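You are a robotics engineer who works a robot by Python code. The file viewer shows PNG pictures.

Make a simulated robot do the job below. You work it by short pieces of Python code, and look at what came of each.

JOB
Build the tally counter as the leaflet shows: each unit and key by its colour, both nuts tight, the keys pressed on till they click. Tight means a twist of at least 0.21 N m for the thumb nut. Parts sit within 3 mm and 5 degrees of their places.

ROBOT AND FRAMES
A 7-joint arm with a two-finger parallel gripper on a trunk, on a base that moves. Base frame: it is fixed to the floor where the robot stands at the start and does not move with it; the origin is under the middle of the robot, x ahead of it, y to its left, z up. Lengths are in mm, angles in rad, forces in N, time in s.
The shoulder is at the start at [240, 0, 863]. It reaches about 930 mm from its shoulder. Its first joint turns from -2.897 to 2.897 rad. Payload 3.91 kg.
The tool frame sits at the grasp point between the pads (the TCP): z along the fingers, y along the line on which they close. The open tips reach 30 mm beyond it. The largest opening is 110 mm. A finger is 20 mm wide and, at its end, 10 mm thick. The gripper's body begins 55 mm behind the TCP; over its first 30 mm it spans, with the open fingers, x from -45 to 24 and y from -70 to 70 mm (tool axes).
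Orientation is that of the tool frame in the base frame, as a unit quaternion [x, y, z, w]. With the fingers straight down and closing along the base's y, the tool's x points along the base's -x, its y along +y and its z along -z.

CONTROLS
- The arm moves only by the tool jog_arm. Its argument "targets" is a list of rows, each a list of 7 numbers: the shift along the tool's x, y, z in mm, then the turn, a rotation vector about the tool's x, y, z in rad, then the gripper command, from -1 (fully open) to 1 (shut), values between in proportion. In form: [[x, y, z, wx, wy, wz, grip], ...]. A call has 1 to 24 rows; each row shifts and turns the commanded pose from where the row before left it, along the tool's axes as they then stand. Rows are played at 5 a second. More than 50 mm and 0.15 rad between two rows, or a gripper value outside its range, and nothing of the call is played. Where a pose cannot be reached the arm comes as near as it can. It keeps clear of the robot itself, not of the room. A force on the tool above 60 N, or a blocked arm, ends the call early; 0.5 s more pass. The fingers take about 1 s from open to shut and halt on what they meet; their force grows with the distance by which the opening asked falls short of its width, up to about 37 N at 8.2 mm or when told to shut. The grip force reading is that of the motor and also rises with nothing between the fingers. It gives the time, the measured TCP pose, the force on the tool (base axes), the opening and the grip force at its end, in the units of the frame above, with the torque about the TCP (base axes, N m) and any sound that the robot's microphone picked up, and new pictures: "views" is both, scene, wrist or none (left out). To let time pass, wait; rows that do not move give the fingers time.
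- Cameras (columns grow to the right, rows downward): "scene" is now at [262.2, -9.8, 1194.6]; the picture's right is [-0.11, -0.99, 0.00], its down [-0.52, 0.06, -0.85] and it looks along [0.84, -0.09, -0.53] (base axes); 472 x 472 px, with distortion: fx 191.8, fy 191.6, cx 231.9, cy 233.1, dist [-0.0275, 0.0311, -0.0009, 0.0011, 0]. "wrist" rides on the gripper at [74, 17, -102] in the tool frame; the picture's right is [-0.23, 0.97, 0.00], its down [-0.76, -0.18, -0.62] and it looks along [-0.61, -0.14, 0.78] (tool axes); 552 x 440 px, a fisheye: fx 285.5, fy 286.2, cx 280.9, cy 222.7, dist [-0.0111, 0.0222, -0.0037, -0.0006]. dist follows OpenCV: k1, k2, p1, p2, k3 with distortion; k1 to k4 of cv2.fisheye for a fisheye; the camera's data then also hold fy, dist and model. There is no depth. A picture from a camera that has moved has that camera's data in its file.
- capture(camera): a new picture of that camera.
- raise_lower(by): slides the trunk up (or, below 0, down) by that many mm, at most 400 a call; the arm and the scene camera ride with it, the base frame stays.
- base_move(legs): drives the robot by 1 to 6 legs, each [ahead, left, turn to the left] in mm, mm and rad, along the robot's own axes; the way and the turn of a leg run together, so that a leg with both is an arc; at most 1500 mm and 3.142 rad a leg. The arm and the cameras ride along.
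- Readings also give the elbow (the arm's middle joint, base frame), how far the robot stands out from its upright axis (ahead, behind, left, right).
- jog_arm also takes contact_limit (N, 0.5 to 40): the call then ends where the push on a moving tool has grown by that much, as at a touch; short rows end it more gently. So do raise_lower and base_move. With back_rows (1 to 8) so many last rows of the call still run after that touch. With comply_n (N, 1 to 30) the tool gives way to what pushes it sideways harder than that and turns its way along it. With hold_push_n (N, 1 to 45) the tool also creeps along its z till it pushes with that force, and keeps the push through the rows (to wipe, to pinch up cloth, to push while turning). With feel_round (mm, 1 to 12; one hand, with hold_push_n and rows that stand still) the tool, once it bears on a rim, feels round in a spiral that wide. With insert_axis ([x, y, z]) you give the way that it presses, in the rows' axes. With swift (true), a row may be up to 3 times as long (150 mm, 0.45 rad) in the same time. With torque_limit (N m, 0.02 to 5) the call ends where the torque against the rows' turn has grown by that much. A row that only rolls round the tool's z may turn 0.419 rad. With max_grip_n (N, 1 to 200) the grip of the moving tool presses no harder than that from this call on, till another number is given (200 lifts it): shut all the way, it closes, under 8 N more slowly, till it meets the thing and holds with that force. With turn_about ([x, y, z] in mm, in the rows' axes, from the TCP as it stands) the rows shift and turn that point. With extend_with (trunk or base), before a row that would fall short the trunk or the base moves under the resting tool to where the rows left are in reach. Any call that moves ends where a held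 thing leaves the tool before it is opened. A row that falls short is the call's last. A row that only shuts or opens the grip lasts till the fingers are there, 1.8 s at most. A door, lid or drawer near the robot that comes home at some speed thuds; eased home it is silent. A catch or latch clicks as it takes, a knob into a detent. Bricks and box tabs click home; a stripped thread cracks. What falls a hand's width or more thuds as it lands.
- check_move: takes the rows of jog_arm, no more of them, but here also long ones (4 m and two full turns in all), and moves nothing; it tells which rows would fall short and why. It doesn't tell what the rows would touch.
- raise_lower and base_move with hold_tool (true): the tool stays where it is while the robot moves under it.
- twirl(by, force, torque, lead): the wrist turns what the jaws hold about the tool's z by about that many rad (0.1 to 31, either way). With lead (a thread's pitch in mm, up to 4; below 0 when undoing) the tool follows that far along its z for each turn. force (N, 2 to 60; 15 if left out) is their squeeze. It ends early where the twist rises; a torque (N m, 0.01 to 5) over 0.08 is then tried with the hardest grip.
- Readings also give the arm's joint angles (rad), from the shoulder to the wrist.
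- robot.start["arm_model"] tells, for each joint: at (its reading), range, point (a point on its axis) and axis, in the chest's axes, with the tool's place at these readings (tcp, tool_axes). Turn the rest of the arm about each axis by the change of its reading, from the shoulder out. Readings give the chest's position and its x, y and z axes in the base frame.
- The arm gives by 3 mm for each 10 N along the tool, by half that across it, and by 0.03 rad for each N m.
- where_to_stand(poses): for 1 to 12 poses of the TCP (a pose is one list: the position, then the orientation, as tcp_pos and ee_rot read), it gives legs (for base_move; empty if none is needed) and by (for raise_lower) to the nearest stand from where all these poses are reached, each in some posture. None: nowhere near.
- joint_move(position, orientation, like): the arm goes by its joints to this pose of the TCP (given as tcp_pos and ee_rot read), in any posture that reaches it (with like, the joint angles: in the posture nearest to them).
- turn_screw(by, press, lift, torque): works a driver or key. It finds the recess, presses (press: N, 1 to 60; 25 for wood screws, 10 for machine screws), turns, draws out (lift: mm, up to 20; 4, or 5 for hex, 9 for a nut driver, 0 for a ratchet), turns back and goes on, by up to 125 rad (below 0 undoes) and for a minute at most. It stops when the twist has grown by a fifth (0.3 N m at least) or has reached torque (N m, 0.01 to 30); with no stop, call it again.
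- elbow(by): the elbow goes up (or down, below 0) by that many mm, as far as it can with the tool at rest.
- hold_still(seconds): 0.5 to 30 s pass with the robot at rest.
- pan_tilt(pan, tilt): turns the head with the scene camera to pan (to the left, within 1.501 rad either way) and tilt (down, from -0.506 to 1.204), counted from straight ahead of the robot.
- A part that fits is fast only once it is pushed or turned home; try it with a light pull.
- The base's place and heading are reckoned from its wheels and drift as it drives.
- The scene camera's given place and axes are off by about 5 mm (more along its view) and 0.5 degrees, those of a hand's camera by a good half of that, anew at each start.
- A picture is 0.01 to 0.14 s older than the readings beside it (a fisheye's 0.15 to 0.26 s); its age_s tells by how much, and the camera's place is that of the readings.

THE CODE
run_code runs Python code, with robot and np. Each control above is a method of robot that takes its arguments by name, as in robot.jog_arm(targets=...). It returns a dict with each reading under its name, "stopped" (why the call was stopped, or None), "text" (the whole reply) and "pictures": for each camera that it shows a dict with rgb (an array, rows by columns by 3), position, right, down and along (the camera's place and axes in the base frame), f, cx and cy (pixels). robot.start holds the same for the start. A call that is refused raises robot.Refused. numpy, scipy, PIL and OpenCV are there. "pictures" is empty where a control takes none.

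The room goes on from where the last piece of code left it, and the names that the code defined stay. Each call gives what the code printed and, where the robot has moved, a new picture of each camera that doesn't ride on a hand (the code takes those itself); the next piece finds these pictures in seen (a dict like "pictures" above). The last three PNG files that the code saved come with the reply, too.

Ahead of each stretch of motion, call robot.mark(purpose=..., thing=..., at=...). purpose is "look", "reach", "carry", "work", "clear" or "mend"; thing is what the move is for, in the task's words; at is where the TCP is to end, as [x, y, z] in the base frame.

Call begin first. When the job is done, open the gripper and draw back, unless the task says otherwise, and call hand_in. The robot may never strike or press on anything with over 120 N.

Request:
begin()

```text
The code runs in /workdir/runs/start0.
time_s: 0.0
tcp_pos: [506.8, -227.1, 1040.5]
ee_rot: [-0.001, 1.0, -0.001, 0.0]
wrist_force: [0.1, 0.2, 0.3]
wrist_torque: [0.0, 0.0, 0.03]
gripper_width: 109.9
grasp_force: 0.1
joint angles: [-0.396, 2.126, 0.913, 1.737, 0.838, 2.011, 1.436]
elbow: [521.0, 87.9, 1070.9]
trunk travel left (down, up): [-378.0, 305.0]
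robot x, y, heading: [-1.8, 0.2, -0.002]
stands out: [595.0, 340.0, 340.0, 340.0]
chest position: [139.5, -0.3, 863.5]
chest axes: [[1.0, 0.0, 0.0], [0.0, 1.0, 0.0], [0.0, 0.0, 1.0]]
head pan, tilt: [-0.106, 0.555]
at 0 s; pictures: scene
```

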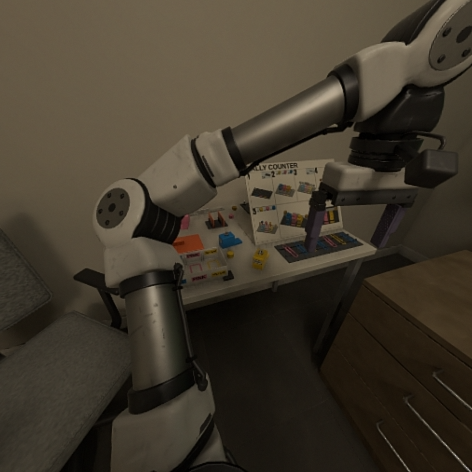

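```python
import numpy as np, cv2, json
from PIL import Image
s=robot.start
print({k:v for k,v in s.items() if k not in('pictures',)})
def save(p,name,scale=2,crop=None):
    im=p['rgb'] if isinstance(p,dict) else p
    if crop: im=im[crop[1]:crop[3],crop[0]:crop[2]]
    im=cv2.resize(im,None,fx=scale,fy=scale,interpolation=cv2.INTER_CUBIC)
    Image.fromarray(im).save(name)
a=robot.capture(camera='scene'); b=robot.capture(camera='wrist')
print(a['text']); print({k:v for k,v in a['pictures']['scene'].items() if k!='rgb'})
print({k:v for k,v in b['pictures']['wrist'].items() if k!='rgb'})
save(a['pictures']['scene'],'s.png',5,(160,140,400,320)); save(b['pictures']['wrist'],'w.png',2)
```

```text
{'stopped': None, 'text': 'time_s: 0.0\ntcp_pos: [506.8, -227.1, 1040.5]\nee_rot: [-0.001, 1.0, -0.001, 0.0]\nwrist_force: [0.1, 0.2, 0.3]\nwrist_torque: [0.0, 0.0, 0.03]\ngripper_width: 109.9\ngrasp_force: 0.1\njoint angles: [-0.396, 2.126, 0.913, 1.737, 0.838, 2.011, 1.436]\nelbow: [521.0, 87.9, 1070.9]\ntrunk travel left (down, up): [-378.0, 305.0]\nrobot x, y, heading: [-1.8, 0.2, -0.002]\nstands out: [595.0, 340.0, 340.0, 340.0]\nchest position: [139.5, -0.3, 863.5]\nchest axes: [[1.0, 0.0, 0.0], [0.0, 1.0, 0.0], [0.0, 0.0, 1.0]]\nhead pan, tilt: [-0.106, 0.555]', 'time_s': 0.0, 'tcp_pos': [506.8, -227.1, 1040.5], 'ee_rot': [-0.001, 1.0, -0.001, 0.0], 'wrist_force': [0.1, 0.2, 0.3], 'wrist_torque': [0.0, 0.0, 0.03], 'gripper_width': 109.9, 'grasp_force': 0.1, 'joint angles': [-0.396, 2.126, 0.913, 1.737, 0.838, 2.011, 1.436], 'elbow': [521.0, 87.9, 1070.9], 'trunk travel left (down, up)': [-378.0, 305.0], 'robot x, y, heading': [-1.8, 0.2, -0.002], 'stands out': [595.0, 340.0, 340.0, 340.0], 'chest position': [139.5, -0.3, 863.5], 'chest axes': [[1.0, 0.0, 0.0], [0.0, 1.0, 0.0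], [0.0, 0.0, 1.0]], 'head pan, tilt': [-0.106, 0.555], 'arm_model': {'at': [-0.39602, 2.12546, 0.91281, 1.73695, 0.83811, 2.00992, 1.43623], 'range': [[-2.86234, 2.86234], [-1.15192, 2.16421], [-2.56563, 2.56563], [0.03491, 2.56563], [-2.86234, 2.86234], [-2.00713, 2.00713], [-3.00197, 3.00197]], 'point': [[100.0, 0.0, 100.0], [100.0, 0.0, 0.0], [184.7, 35.4, 56.9], [382.6, 87.9, 207.9], [396.0, -8.9, 278.3], [366.2, -228.5, 382.5], [366.2, -228.5, 312.5]], 'axis': [[0.0, 0.0, -1.0], [0.3858, -0.9226, 0.0], [0.7843, 0.328, 0.5266], [0.6203, -0.4035, -0.6726], [-0.1217, -0.8967, 0.4256], [0.9909, -0.1344, 0.0001], [0.0, -0.0005, -1.0]], 'slides': [False, False, False, False, False, False, False], 'tcp': [366.2, -228.6, 177.5], 'tool_axes': [[-1.0, 0.0002, 0.0], [0.0002, 1.0, -0.0005], [0.0, -0.0005, -1.0]]}}
taken
{'position': array([ 262.2,   -9.8, 1194.6]), 'right': array([-0.1058, -0.9944,  0.    ]), 'down': array([-0.5245,  0.0558, -0.8496]), 'along': array([ 0.8448, -0.0899, -0.5275]), 'f': 191.8, 'cx': 231.9, 'cy': 233.1, 'fy': 191.6, 'dist': array([-0.0275,  0.0311, -0.0009,  0.0011,  0.    ]), 'model': 'radial', 'age_s': 0.042}
{'position': array([ 432.5, -211.8, 1142.5]), 'right': array([ 0.227 ,  0.9739, -0.0017]), 'down': array([ 0.7618, -0.1765,  0.6234]), 'along': array([ 0.6069, -0.1428, -0.7819]), 'f': 285.5, 'cx': 280.9, 'cy': 222.7, 'fy': 286.2, 'dist': array([-0.0111,  0.0222, -0.0037, -0.0006]), 'model': 'fisheye', 'age_s': 0.178}
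at 0 s; pictures: s.png, w.png
```

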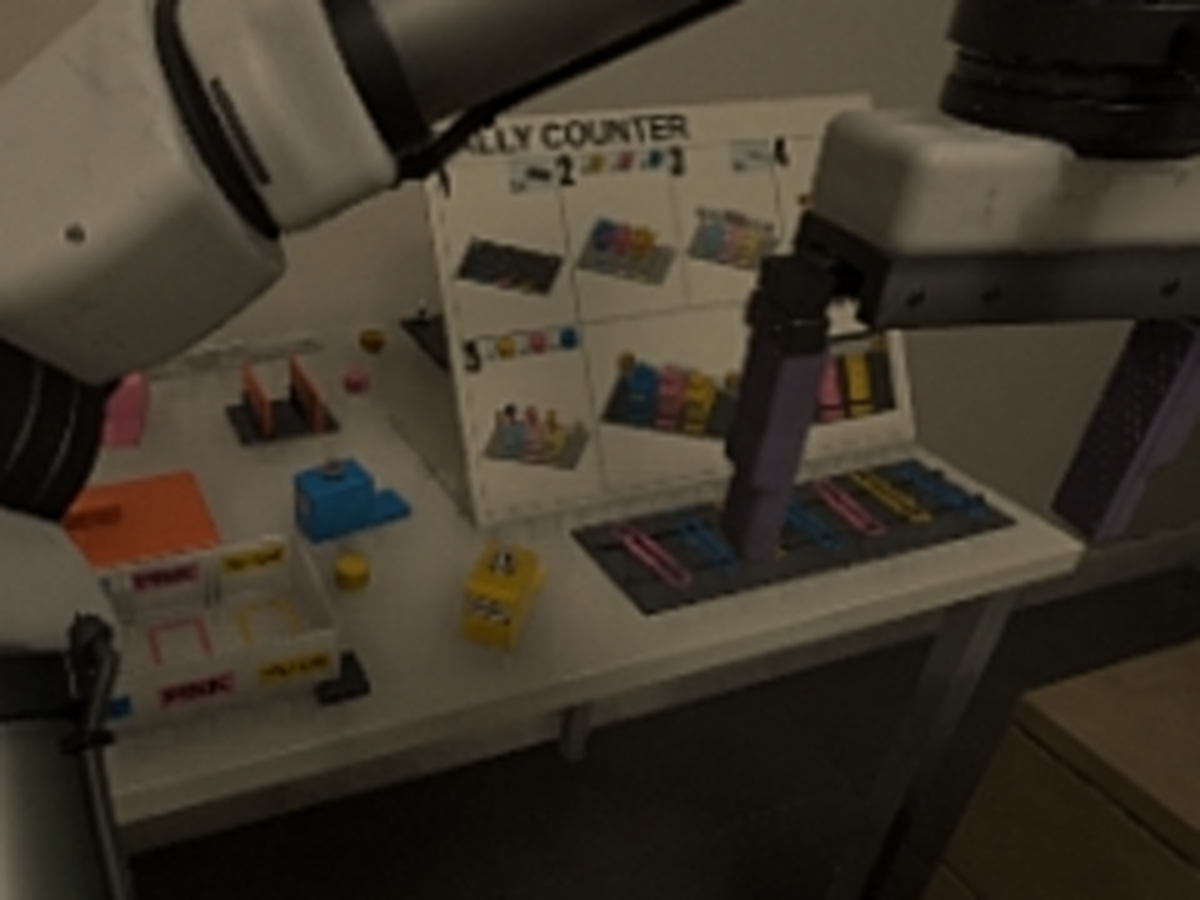

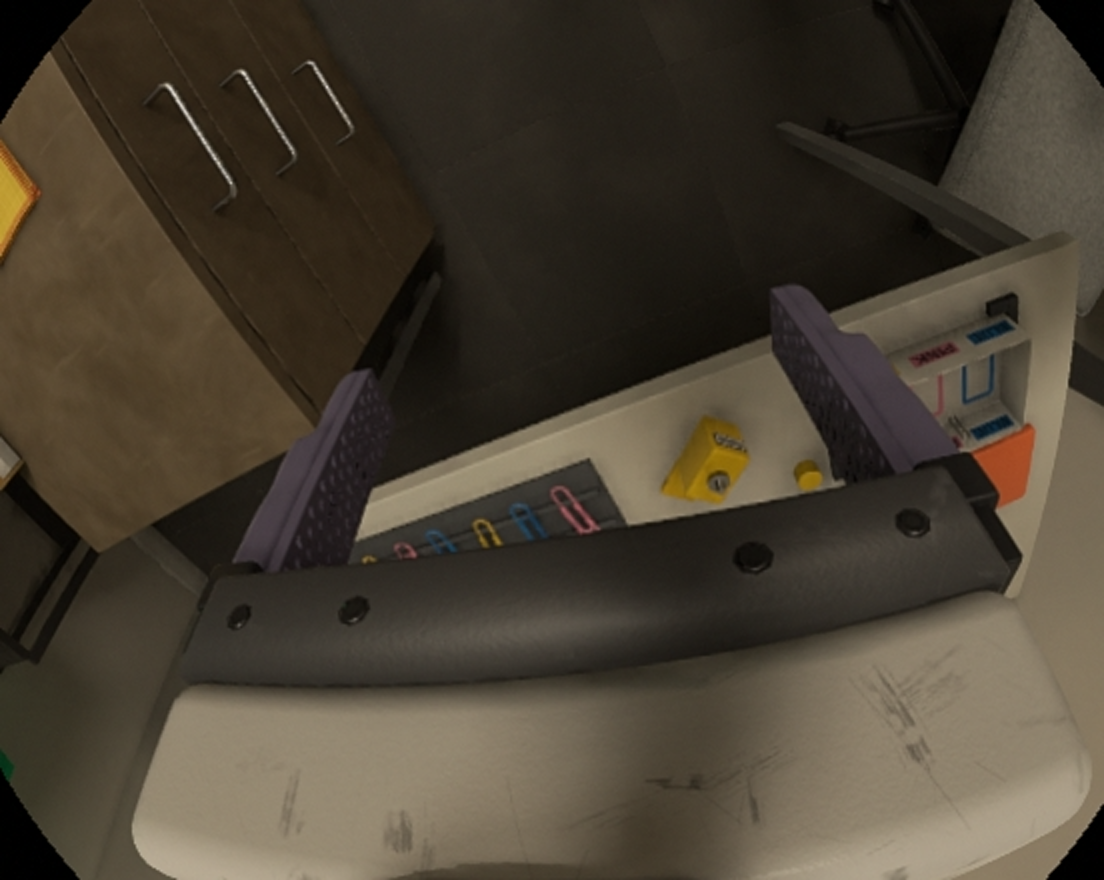

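```python
from scipy.spatial.transform import Rotation as Rot
def camK(p): return np.array([[p['f'],0,p['cx']],[0,p.get('fy',p['f']),p['cy']],[0,0,1.]])
def camR(p): 
    M=np.array([p['right'],p['down'],p['along']],float).T
    u,_,vt=np.linalg.svd(M); return u@vt
def ray(p,uv):
    pt=np.array(uv,float).reshape(1,1,2)
    if p['model']=='fisheye':
        x=(uv[0]-p['cx'])/p['f']; y=(uv[1]-p['cy'])/p['fy']; td=np.hypot(x,y); k=p['dist']; t=td
        for _ in range(20):
            t-= (t*(1+k[0]*t**2+k[1]*t**4+k[2]*t**6+k[3]*t**8)-td)/(1+3*k[0]*t**2+5*k[1]*t**4+7*k[2]*t**6+9*k[3]*t**8)
        d=np.array([np.sin(t)*x/max(td,1e-9),np.sin(t)*y/max(td,1e-9),np.cos(t)])
    else:
        n=cv2.undistortPoints(pt,camK(p),np.array(p['dist'],float)).ravel(); d=np.array([n[0],n[1],1]); d/=np.linalg.norm(d)
    return np.array(p['position'],float),camR(p)@d
def proj(p,X):
    X=np.atleast_2d(np.array(X,float)); c=(X-p['position'])@camR(p)
    if p['model']=='fisheye':
        r=np.hypot(c[:,0],c[:,1]); t=np.arctan2(r,c[:,2]); k=p['dist']; td=t*(1+k[0]*t**2+k[1]*t**4+k[2]*t**6+k[3]*t**8)
        return np.c_[p['cx']+p['f']*td*c[:,0]/np.maximum(r,1e-9),p['cy']+p['fy']*td*c[:,1]/np.maximum(r,1e-9)]
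    return cv2.projectPoints(c.reshape(-1,1,3),np.zeros(3),np.zeros(3),camK(p),np.array(p['dist'],float))[0].reshape(-1,2)
def onz(p,uv,z):
    o,d=ray(p,uv); return o+d*(z-o[2])/d[2]
def tri(obs):
    A=np.zeros((3,3));B=np.zeros(3)
    for p,uv in obs:
        o,d=ray(p,uv); M=np.eye(3)-np.outer(d,d); A+=M;B+=M@o
    X=np.linalg.solve(A,B)
    return X.round(1),[np.round(proj(p,X)[0]-uv,1).tolist() for p,uv in obs]
np.set_printoptions(suppress=True,precision=3,linewidth=160)
S0=a['pictures']['scene'];W0=b['pictures']['wrist']
sc=lambda x,y:(160+(x+.5)/5-.5,140+(y+.5)/5-.5)
print('yel top',tri([(S0,sc(501,560)),(W0,(359,241))]))
print('yel key',tri([(S0,sc(351,565)),(W0,(404,239))]))
print('mat corner',tri([(S0,sc(646,614)),(W0,(294.5,229.5))]))
for n,q in dict(rf=(1085,545),rb=(915,445),lf=(120,800),leafL=(478,527),leafR=(915,440),back=(380,320)).items(): print(n,onz(S0,sc(*q),750))
print(onz(W0,(536,119),750),onz(W0,(509,297),750),onz(W0,(186,251),750))
save(S0,'s.png',2)
```

```text
yel top (array([ 762.6, -157.1,  802.9]), [[-0.0, -0.0], [-0.0, -0.0]])
yel key (array([818.3, -61.3, 763.6]), [[0.0, 0.0], [0.0, 0.1]])
mat corner (array([ 755.3, -263.1,  752.5]), [[-0.1, -0.1], [-0.1, -0.2]])
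rf [ 799.859 -633.882  750.   ]
rb [ 959.044 -594.173  750.   ]
lf [633.684  88.137 750.   ]
leafL [ 874.659 -168.59   750.   ]
leafR [ 967.64  -599.599  750.   ]
back [1297.401 -141.673  750.   ]
[607.537 222.955 750.   ] [1196.953  358.299  750.   ] [ 764.613 -484.813  750.   ]
at 0 s; pictures: s.png
```

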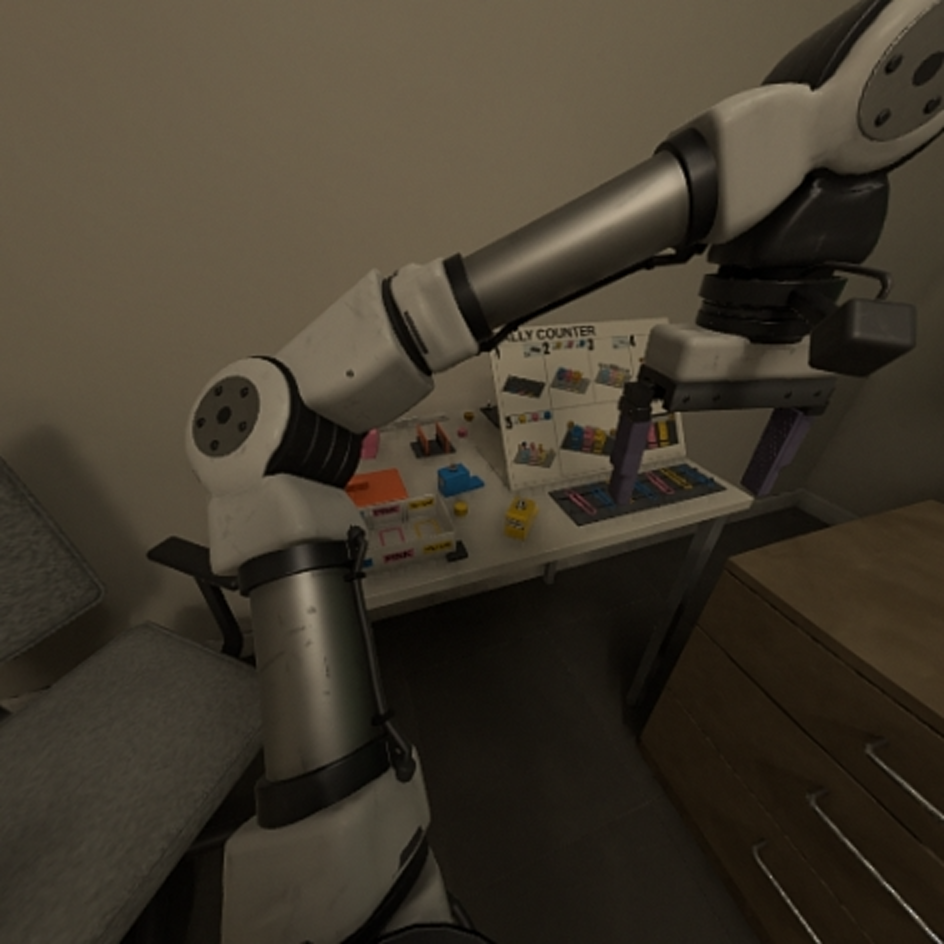

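```python
def cap(cam,n=6):
    ps=[robot.capture(camera=cam)['pictures'][cam] for _ in range(n)]
    p=dict(ps[-1]); p['rgb']=np.clip(np.mean([q['rgb'].astype(float) for q in ps],0)+.5,0,255).astype(np.uint8); return p
def show(p,name,scale=2,crop=None,gamma=0.7,grid=0,rot=False,pts=None,sharp=0.0):
    im=p['rgb'].astype(np.float32)/255
    if crop is None: crop=(0,0,im.shape[1],im.shape[0])
    crop=[int(c) for c in crop]; crop[0]=max(crop[0],0);crop[1]=max(crop[1],0)
    im=im[crop[1]:crop[3],crop[0]:crop[2]]
    im=cv2.resize(im,None,fx=scale,fy=scale,interpolation=cv2.INTER_CUBIC)
    if sharp: im=im+sharp*(im-cv2.GaussianBlur(im,(0,0),scale*1.0))
    im=np.ascontiguousarray((np.clip(im,0,1)**gamma*255).astype(np.uint8))
    T=lambda u,v:(int(round((u-crop[0]+.5)*scale-.5)),int(round((v-crop[1]+.5)*scale-.5)))
    if pts is not None:
        for q in pts:
            q=np.atleast_2d(q)
            if len(q)==1: cv2.drawMarker(im,T(*q[0]),(0,255,0),cv2.MARKER_CROSS,9,1)
            else:
                for i in range(len(q)-1): cv2.line(im,T(*q[i]),T(*q[i+1]),(0,255,0),1,cv2.LINE_AA)
    if grid:
        for u in range(-(-crop[0]//grid)*grid,crop[2],grid):
            x=T(u,0)[0]; cv2.line(im,(x,0),(x,8),(0,255,255),1); cv2.putText(im,str(u),(x-12,20),0,0.4,(0,255,255),1)
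            for v in range(-(-crop[1]//grid)*grid,crop[3],grid): cv2.circle(im,T(u,v),1,(0,255,255),-1)
        for v in range(-(-crop[1]//grid)*grid,crop[3],grid):
            y=T(0,v)[1]; cv2.line(im,(0,y),(8,y),(0,255,255),1); cv2.putText(im,str(v),(10,y+4),0,0.4,(0,255,255),1)
    if rot: im=im[::-1,::-1]
    Image.fromarray(im).save(name)
S0=cap('scene',10);W0=cap('wrist',6)
print('drawer bottom corner',tri([(S0,(320,367)),(W0,(217,118))]))
print('handle end',tri([(S0,(434,374)),(W0,(117,97))]), tri([(S0,(404,400)),(W0,(147,80))]))
print('drawer top', onz(S0,(364,280),720), onz(S0,(471,362),720),onz(W0,(25,27),720))
print('chair leg tip',onz(W0,(391,64),70),onz(W0,(440,2),70),'seat',onz(W0,(470,93),470),onz(W0,(508,0),470),onz(S0,(128,335),470),onz(S0,(60,470),470))
show(S0,'s.png',2,gamma=0.5,grid=50); show(W0,'w.png',2,gamma=0.5,grid=50);show(S0,'s2.png',7,(170,150,370,310),gamma=0.6,sharp=1.0)
```

```text
drawer bottom corner (array([ 720.8, -556.7,  -12.9]), [[0.2, 0.1], [0.2, 0.1]])
handle end (array([ 451.7, -565.7,  602.1]), [[0.2, 0.1], [0.1, 0.0]]) (array([ 450.7, -573.8,  423.1]), [[1.2, 0.6], [0.9, 0.3]])
drawer top [ 675.977 -501.686  720.   ] [ 432.305 -554.265  720.   ] [ 241.331 -621.229  720.   ]
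chair leg tip [620.57  165.164  70.   ] [384.778 400.777  70.   ] seat [641.188 251.769 470.   ] [382.697 389.999 470.   ] [720.044 346.511 470.   ] [419.014 378.508 470.   ]
at 0 s; pictures: s.png, w.png, s2.png
```

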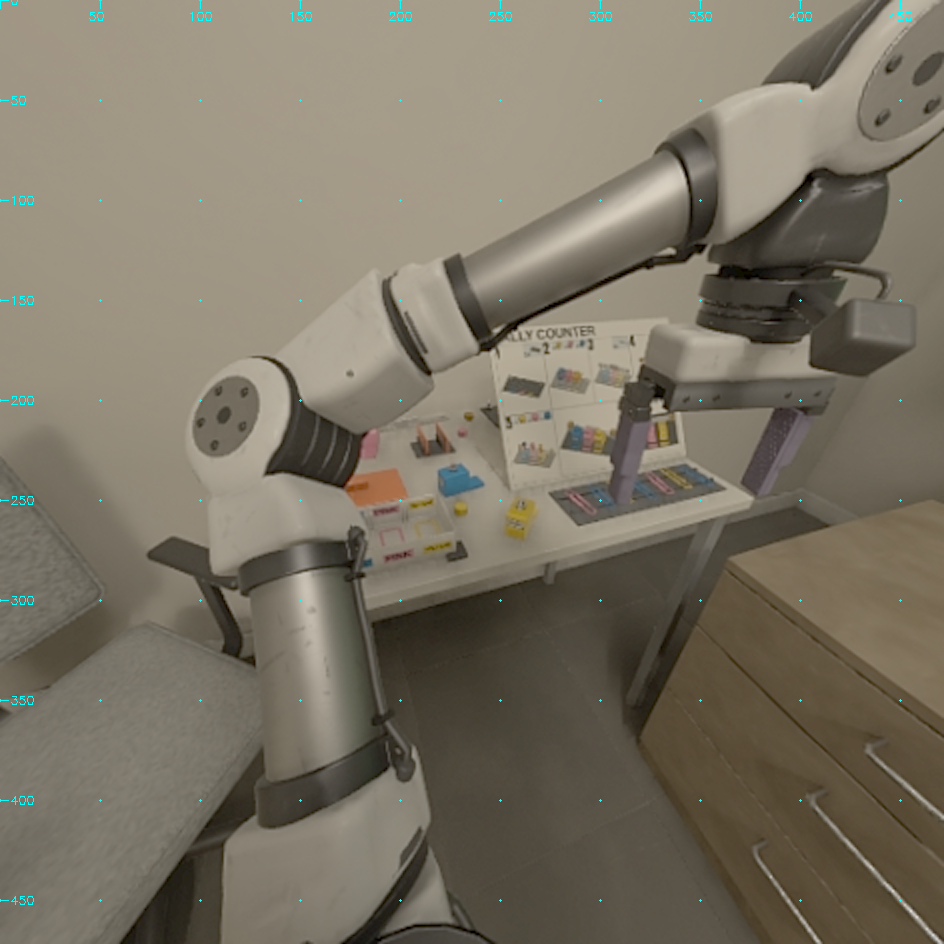

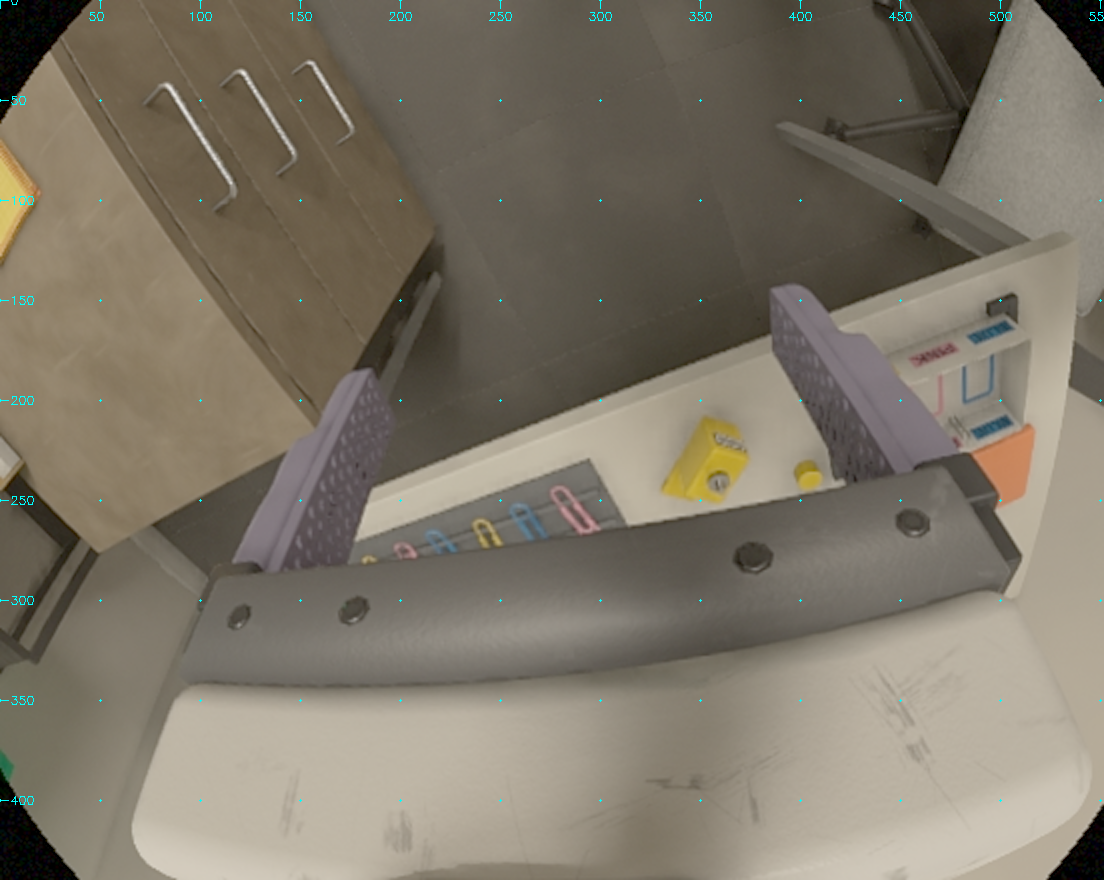

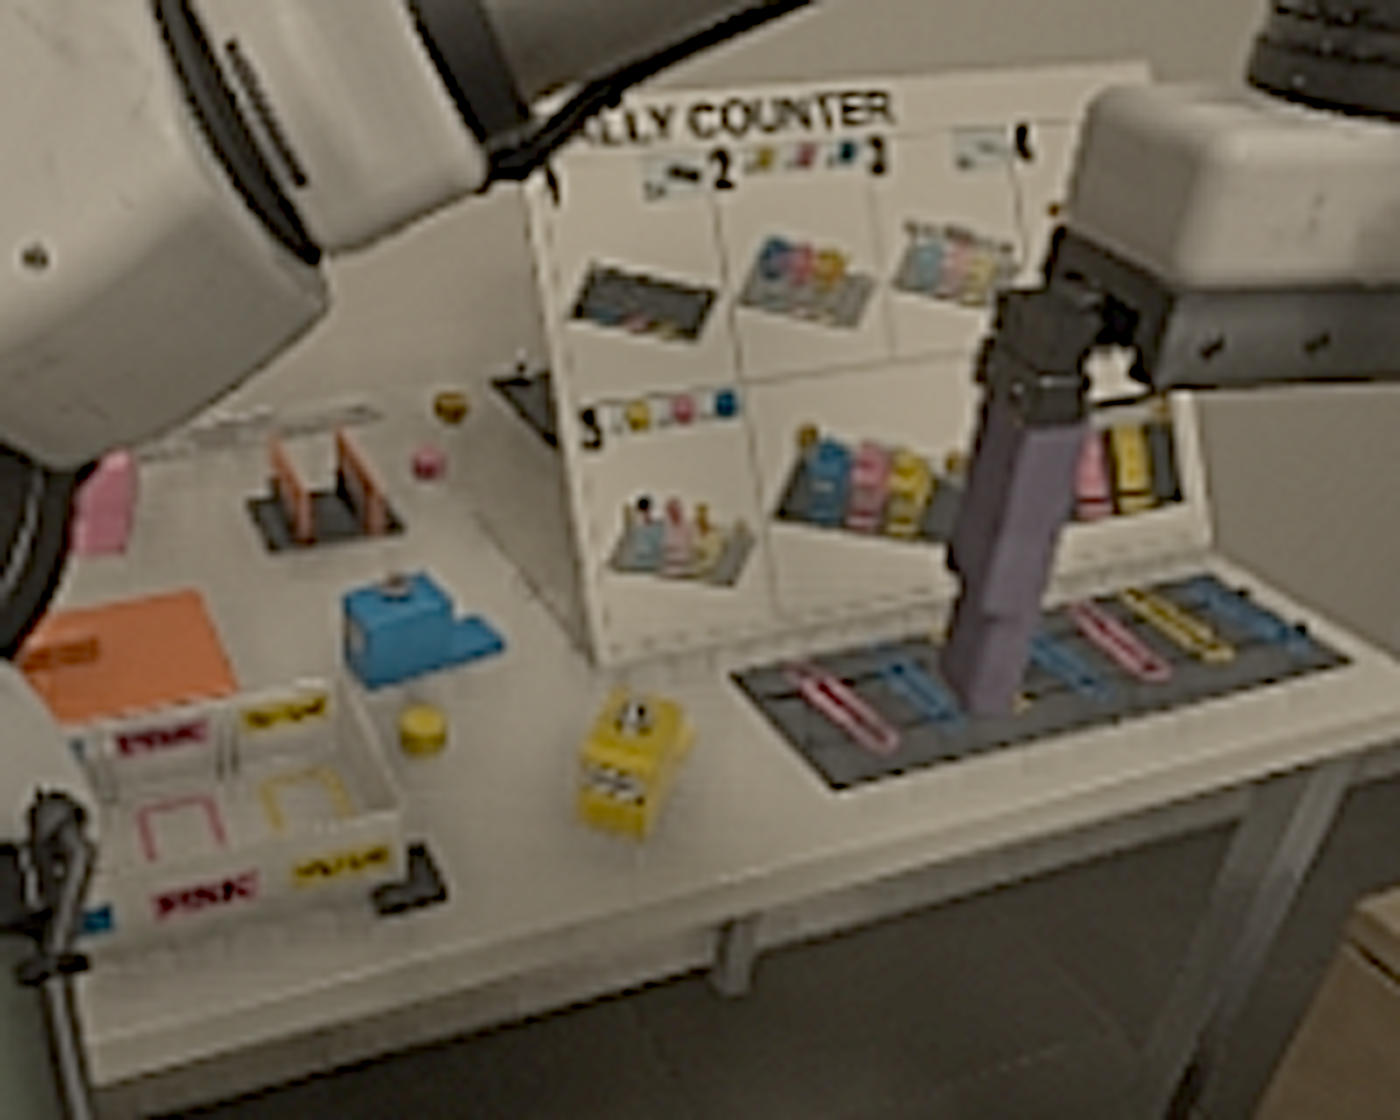

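```python
print('legL foot',onz(W0,(389,63),0),onz(W0,(393,61),0),onz(W0,(391,67),0))
print('legR foot',onz(S0,(313,351),0),onz(S0,(319,353),0),onz(W0,(219,137),0))
print('legBR foot',onz(S0,(275,291),0))
print('wall',onz(S0,(400,252),0),onz(S0,(420,259),0),onz(S0,(378,257),0), onz(W0,(545,200),0))
print('chair caster',onz(W0,(414,63),0),onz(W0,(438,1),0))
s2=lambda x,y:(170+(x+.5)/7-.5,150+(y+.5)/7-.5)
for n,q,z in [('plate',(492,383),756),('plate2',(555,445),756),('nut',(450,408),758),('pinkkey',(428,465),758),('bar1',(385,412),755),('bar2',(170,445),755),('pink',(100,550),750),('blue',(400,585),800),('leafTR',(1145,63),1000),('leafTL',(520,105),1000)]: print(n,onz(S0,s2(*q),z))
print(robot.where_to_stand(poses=[[1250,-200,790,0,1,0,0],[1250,-330,790,0,1,0,0],[760,-157,790,0,1,0,0],[1050,150,790,0,1,0,0]])['text'])
print(robot.where_to_stand(poses=[[1250,-200,790,0,1,0,0],[1250,-330,790,0,1,0,0]])['text'])
```

```text
legL foot [627.864 181.625   0.   ] [621.099 199.831   0.   ] [645.407 188.371   0.   ]
legR foot [ 800.661 -551.27     0.   ] [ 786.459 -581.096    0.   ] [ 801.638 -572.914   -0.   ]
legBR foot [1269.186 -461.683    0.   ]
wall [ 1628.594 -1875.539     0.   ] [ 1508.926 -1965.935     0.   ] [ 1576.748 -1596.671     0.   ] [1529.16  1343.872    0.   ]
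chair caster [636.744 292.514   0.   ] [377.608 431.872   0.   ]
plate [1271.006 -162.908  756.   ]
plate2 [1151.504 -193.248  756.   ]
nut [1221.316 -122.618  758.   ]
pinkkey [1124.738  -95.56   758.   ]
bar1 [1225.834  -71.895  755.   ]
bar2 [1184.228   92.251  755.   ]
pink [1040.534  129.469  750.   ]
blue [896.017 -56.906 800.   ]
leafTR [1248.868 -643.748 1000.   ]
leafTL [1157.663 -159.787 1000.   ]
legs: None
by: None
legs: [[450.0, -150.0, 0.0]]
by: 100.0
at 0 s; pictures: scene
```

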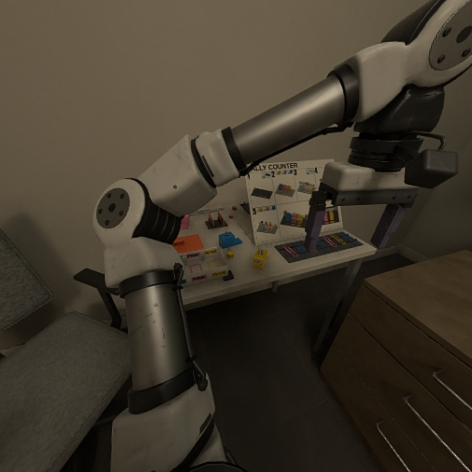

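```python
TH=0.22
U=np.array([np.cos(TH),np.sin(TH),0]);V=np.array([-np.sin(TH),np.cos(TH),0]);Z=np.array([0,0,1.])
def uvz(u,v,z): return U*u+V*v+Z*z
def touv(X): X=np.array(X,float); return np.array([X@U,X@V,X[2]])
def leg(cur,goal):
    th=goal[2]-cur[2]; d=np.array(goal[:2])-np.array(cur[:2]); c0,s0=np.cos(cur[2]),np.sin(cur[2]); d=np.array([c0*d[0]+s0*d[1],-s0*d[0]+c0*d[1]])
    if abs(th)<1e-4: return [float(d[0]),float(d[1]),0.]
    s_=np.sin(th)/th;c_=(1-np.cos(th))/th
    al=np.linalg.solve([[s_,-c_],[c_,s_]],d); return [float(al[0]),float(al[1]),float(th)]
g=uvz(290,-235,0)
robot.mark(purpose='reach',thing='table with the tally counter parts and leaflet',at=uvz(290+508,-235-226,1320).tolist())
r=robot.raise_lower(by=280); print(r['text'])
S1=cap('scene');W1=cap('wrist')
r=robot.base_move(legs=[leg(r['robot x, y, heading'],[g[0],g[1],TH])]); print(r['text'])
S2=cap('scene',10);W2=cap('wrist',8)
show(S1,'s1.png',5,(150,180,400,380),gamma=0.6,sharp=.7);show(S2,'s.png',2,gamma=0.6,grid=50); show(W2,'w.png',2,gamma=0.8,rot=True,sharp=.7)
```

```text
time_s: 3.9
tcp_pos: [505.2, -227.5, 1318.5]
ee_rot: [-0.001, 1.0, -0.001, 0.0]
wrist_force: [0.1, -0.6, 0.5]
wrist_torque: [0.03, -0.02, 0.03]
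gripper_width: 109.9
grasp_force: 0.2
joint angles: [-0.396, 2.122, 0.913, 1.742, 0.84, 2.007, 1.435]
elbow: [522.6, 86.8, 1350.0]
trunk travel left (down, up): [-658.0, 25.0]
robot x, y, heading: [-1.8, 0.2, -0.002]
stands out: [596.0, 340.0, 340.0, 340.0]
chest position: [140.8, -0.9, 1143.7]
chest axes: [[1.0, 0.0, -0.0001], [0.0, 1.0, 0.0], [0.0001, 0.0, 1.0]]
head pan, tilt: [-0.106, 0.555]
time_s: 6.6
tcp_pos: [877.0, -267.6, 1319.6]
ee_rot: [-0.118, 0.993, 0.0, 0.0]
wrist_force: [0.1, 0.1, 0.6]
wrist_torque: [-0.01, -0.02, 0.0]
gripper_width: 109.9
grasp_force: 0.0
joint angles: [-0.396, 2.122, 0.913, 1.74, 0.84, 2.009, 1.435]
elbow: [821.8, 44.1, 1348.8]
trunk travel left (down, up): [-659.0, 24.0]
robot x, y, heading: [330.7, -164.6, 0.238]
stands out: [596.0, 340.0, 340.0, 340.0]
chest position: [468.4, -132.7, 1143.5]
chest axes: [[0.9722, 0.2343, -0.0003], [-0.2343, 0.9722, 0.0], [0.0003, 0.0, 1.0]]
head pan, tilt: [-0.106, 0.555]
at 7 s; pictures: scene, s1.png, s.png, w.png
```

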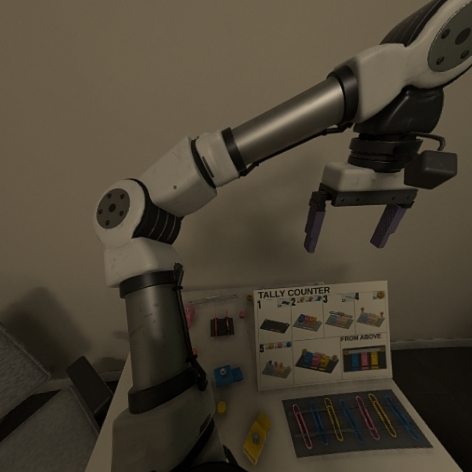

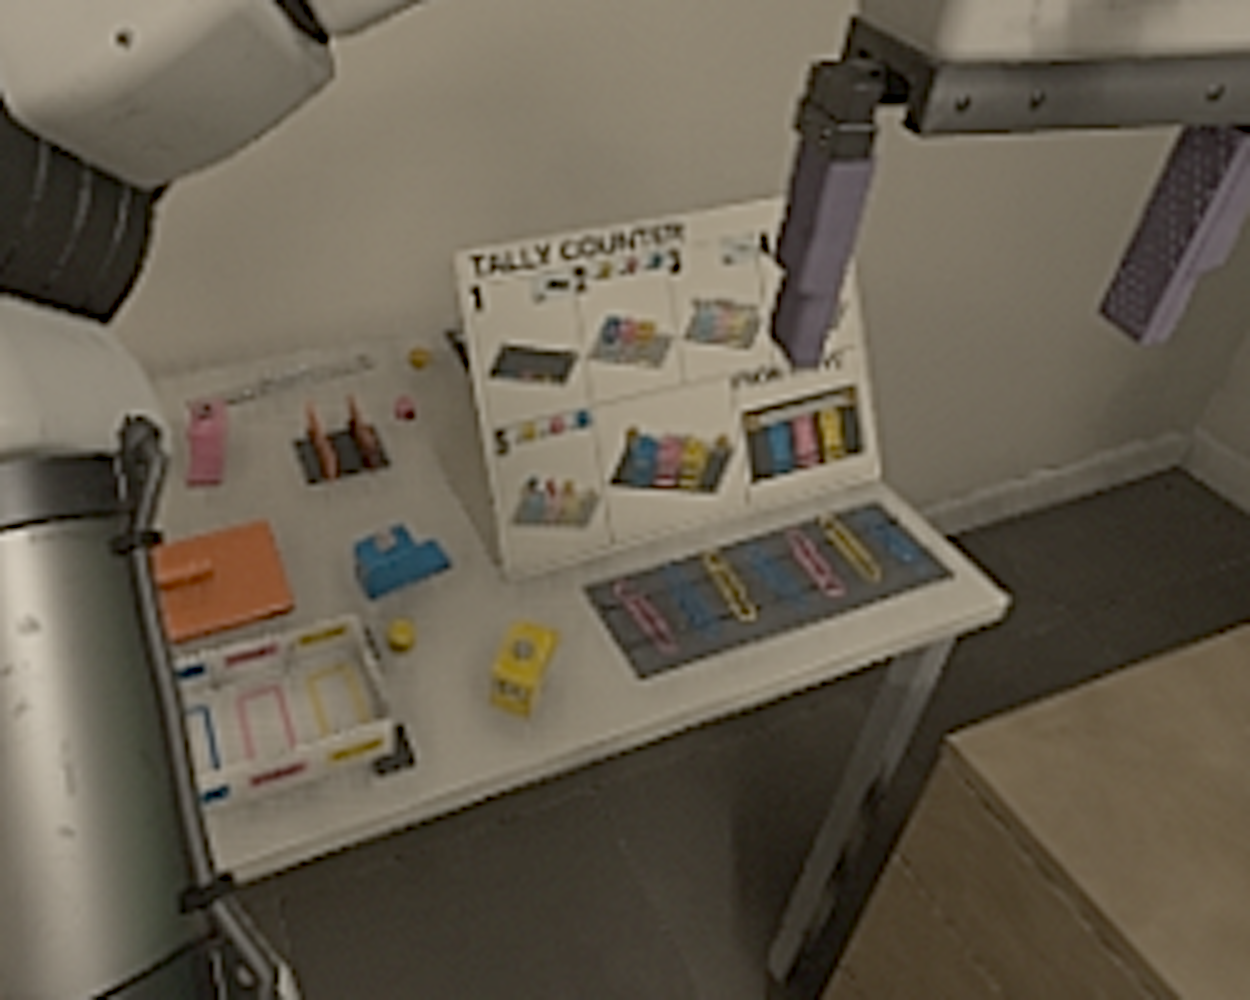

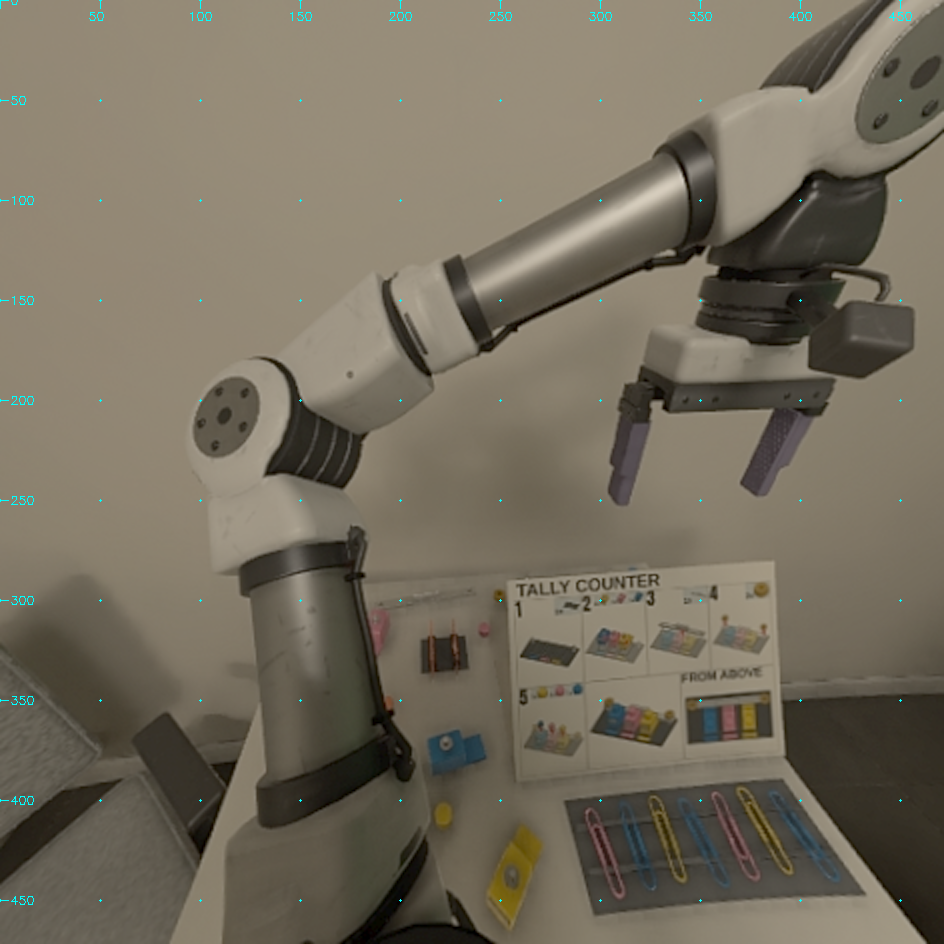

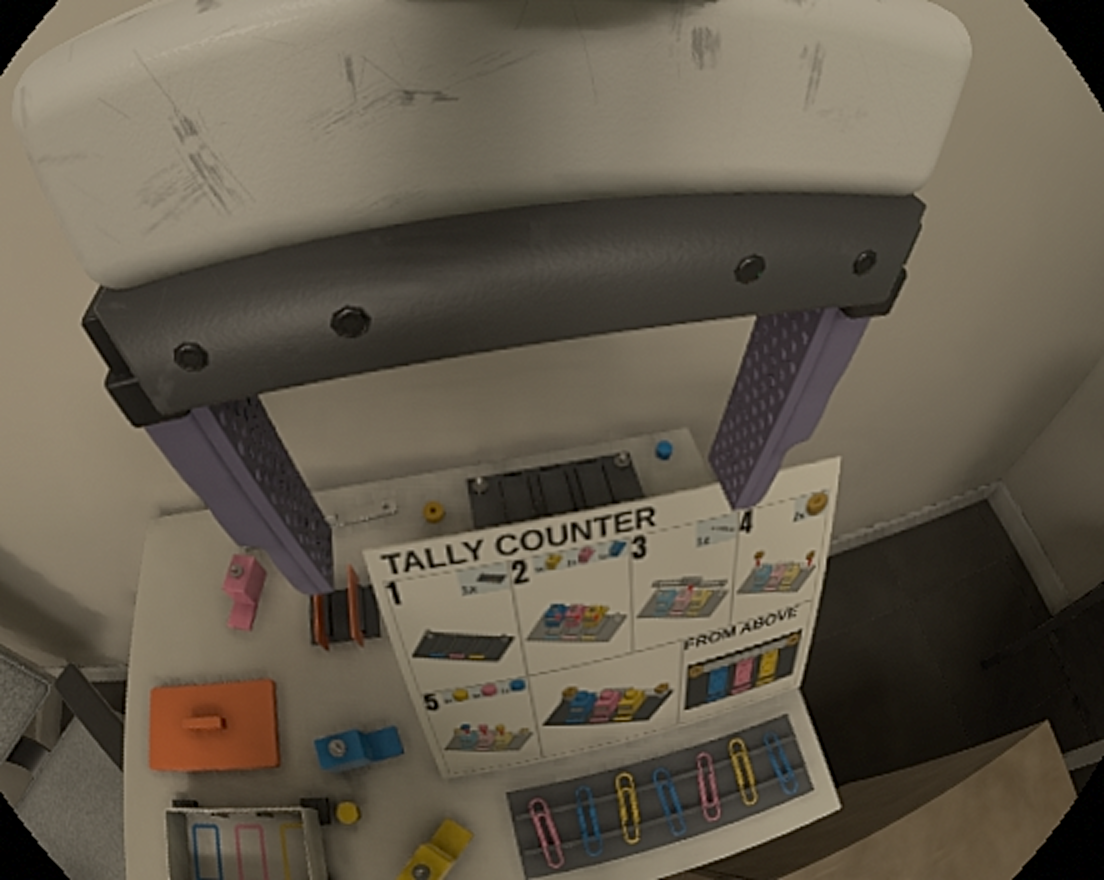

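```python
wr=lambda x,y:(551-((x+.5)/2-.5),439-((y+.5)/2-.5))
s1=lambda x,y:(150+(x+.5)/5-.5,180+(y+.5)/5-.5)
h=lambda x,y:((x+.5)/2-.5,(y+.5)/2-.5)
L={}
for n,o in dict(TL=[(W2,wr(362,550)),(S2,h(507,580)),(S1,s1(455,250))],TR=[(W2,wr(841,458)),(S2,h(775,562)),(S0,s2(1145,63))],BL=[(W2,wr(444,777)),(S2,h(515,781)),(S1,s1(508,580))],BR=[(W2,wr(802,687)),(S2,h(786,757)),(S1,s1(882,483))],
  nut=[(W2,wr(434,511)),(S2,h(499,595)),(S1,s1(419,357)),(S0,s2(450,405))],blue=[(W2,wr(338,747)),(S2,h(447,743)),(S1,s1(388,540)),(S0,s2(396,587))],
  yel=[(W2,wr(422,872)),(S2,h(512,876)),(S1,s1(523,650)),(S0,s2(633,717))]).items():
    X,e=tri(o); L[n]=X; print(n,X,touv(X),e)
for n,q,z in [('studL',(480,487),760),('studR',(622,462),760),('bluekey',(663,449),765),('tabBR',(688,428),750),('tabBL',(150,519),750),('tabFR',(841,808),750),('pink',(237,570),800),('barR',(396,508),755)]: print(n,touv(onz(W2,wr(*q),z)))
def rect(p,O,ex,ey,w,hh,res,name=None,gamma=.8,sharp=0,lines=None,grid=0,o2=(0,0),sg=(1,1)):
    xs=np.arange(0,w,res);ys=np.arange(0,hh,res); gx,gy=np.meshgrid(xs,ys)
    P=O+gx[...,None]*ex+gy[...,None]*ey
    m=proj(p,P.reshape(-1,3)).reshape(gx.shape+(2,)).astype(np.float32)
    src=p['rgb'].astype(np.float32)/255
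    if sharp: src=src+sharp*(src-cv2.GaussianBlur(src,(0,0),1.0))
    im=cv2.remap(src,m[...,0],m[...,1],cv2.INTER_CUBIC)
    im=np.ascontiguousarray((np.clip(im,0,1)**gamma*255).astype(np.uint8))
    if name: Image.fromarray(im).save(name)
    return im
ex=L['TR']-L['TL'];lw=np.linalg.norm(ex);ex/=lw;ey=L['BL']-L['TL'];lh=np.linalg.norm(ey);ey/=lh;print(lw,lh)
_=rect(W2,L['TL'],ex,ey,lw,lh,.33,'leaf.png',sharp=1)
_=rect(S2,L['TL'],ex,ey,lw,lh,.33,'leaf2.png',sharp=1,gamma=.6)
show(W2,'w.png',6,(190,110,450,240),gamma=0.7,rot=True,sharp=.7)
```

```text
TL [ 992.  -126.3 1032.5] [ 940.528 -339.74  1032.5  ] [[0.8, -1.0], [0.7, -1.3], [-0.1, 0.6]]
TR [1082.3 -541.1 1032.3] [ 938.13  -764.248 1032.3  ] [[2.0, -0.9], [0.1, -1.1], [0.9, 0.1]]
BL [ 840.6 -160.3  766.6] [ 785.357 -339.88   766.6  ] [[1.2, -0.9], [1.0, -2.1], [0.0, 0.8]]
BR [ 936.5 -584.5  753.8] [ 786.373 -774.784  753.8  ] [[2.2, -0.0], [-0.2, -0.7], [1.2, 0.1]]
nut [1180.2 -118.5  774.7] [1125.894 -373.198  774.7  ] [[2.3, -0.9], [0.9, -1.2], [0.3, -0.0], [0.1, 0.8]]
blue [856.3 -52.9 819.6] [ 824.117 -238.495  819.6  ] [[1.7, -1.5], [0.7, -2.5], [0.2, 0.0], [0.3, 0.9]]
yel [ 733.4 -150.9  819.1] [ 682.792 -307.313  819.1  ] [[1.6, -1.6], [-0.1, -3.9], [0.6, -0.3], [0.4, 1.2]]
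studL [1162.433 -446.062  760.   ]
studR [1161.581 -651.466  760.   ]
bluekey [1167.342 -716.246  765.   ]
tabBR [1207.312 -775.713  750.   ]
tabBL [1206.459   90.982  750.   ]
tabFR [ 620.11  -777.643  750.   ]
pink [1068.594 -108.726  800.   ]
barR [1154.584 -325.164  755.   ]
424.5152176306522 307.86485671476044
at 7 s; pictures: leaf.png, leaf2.png, w.png
```

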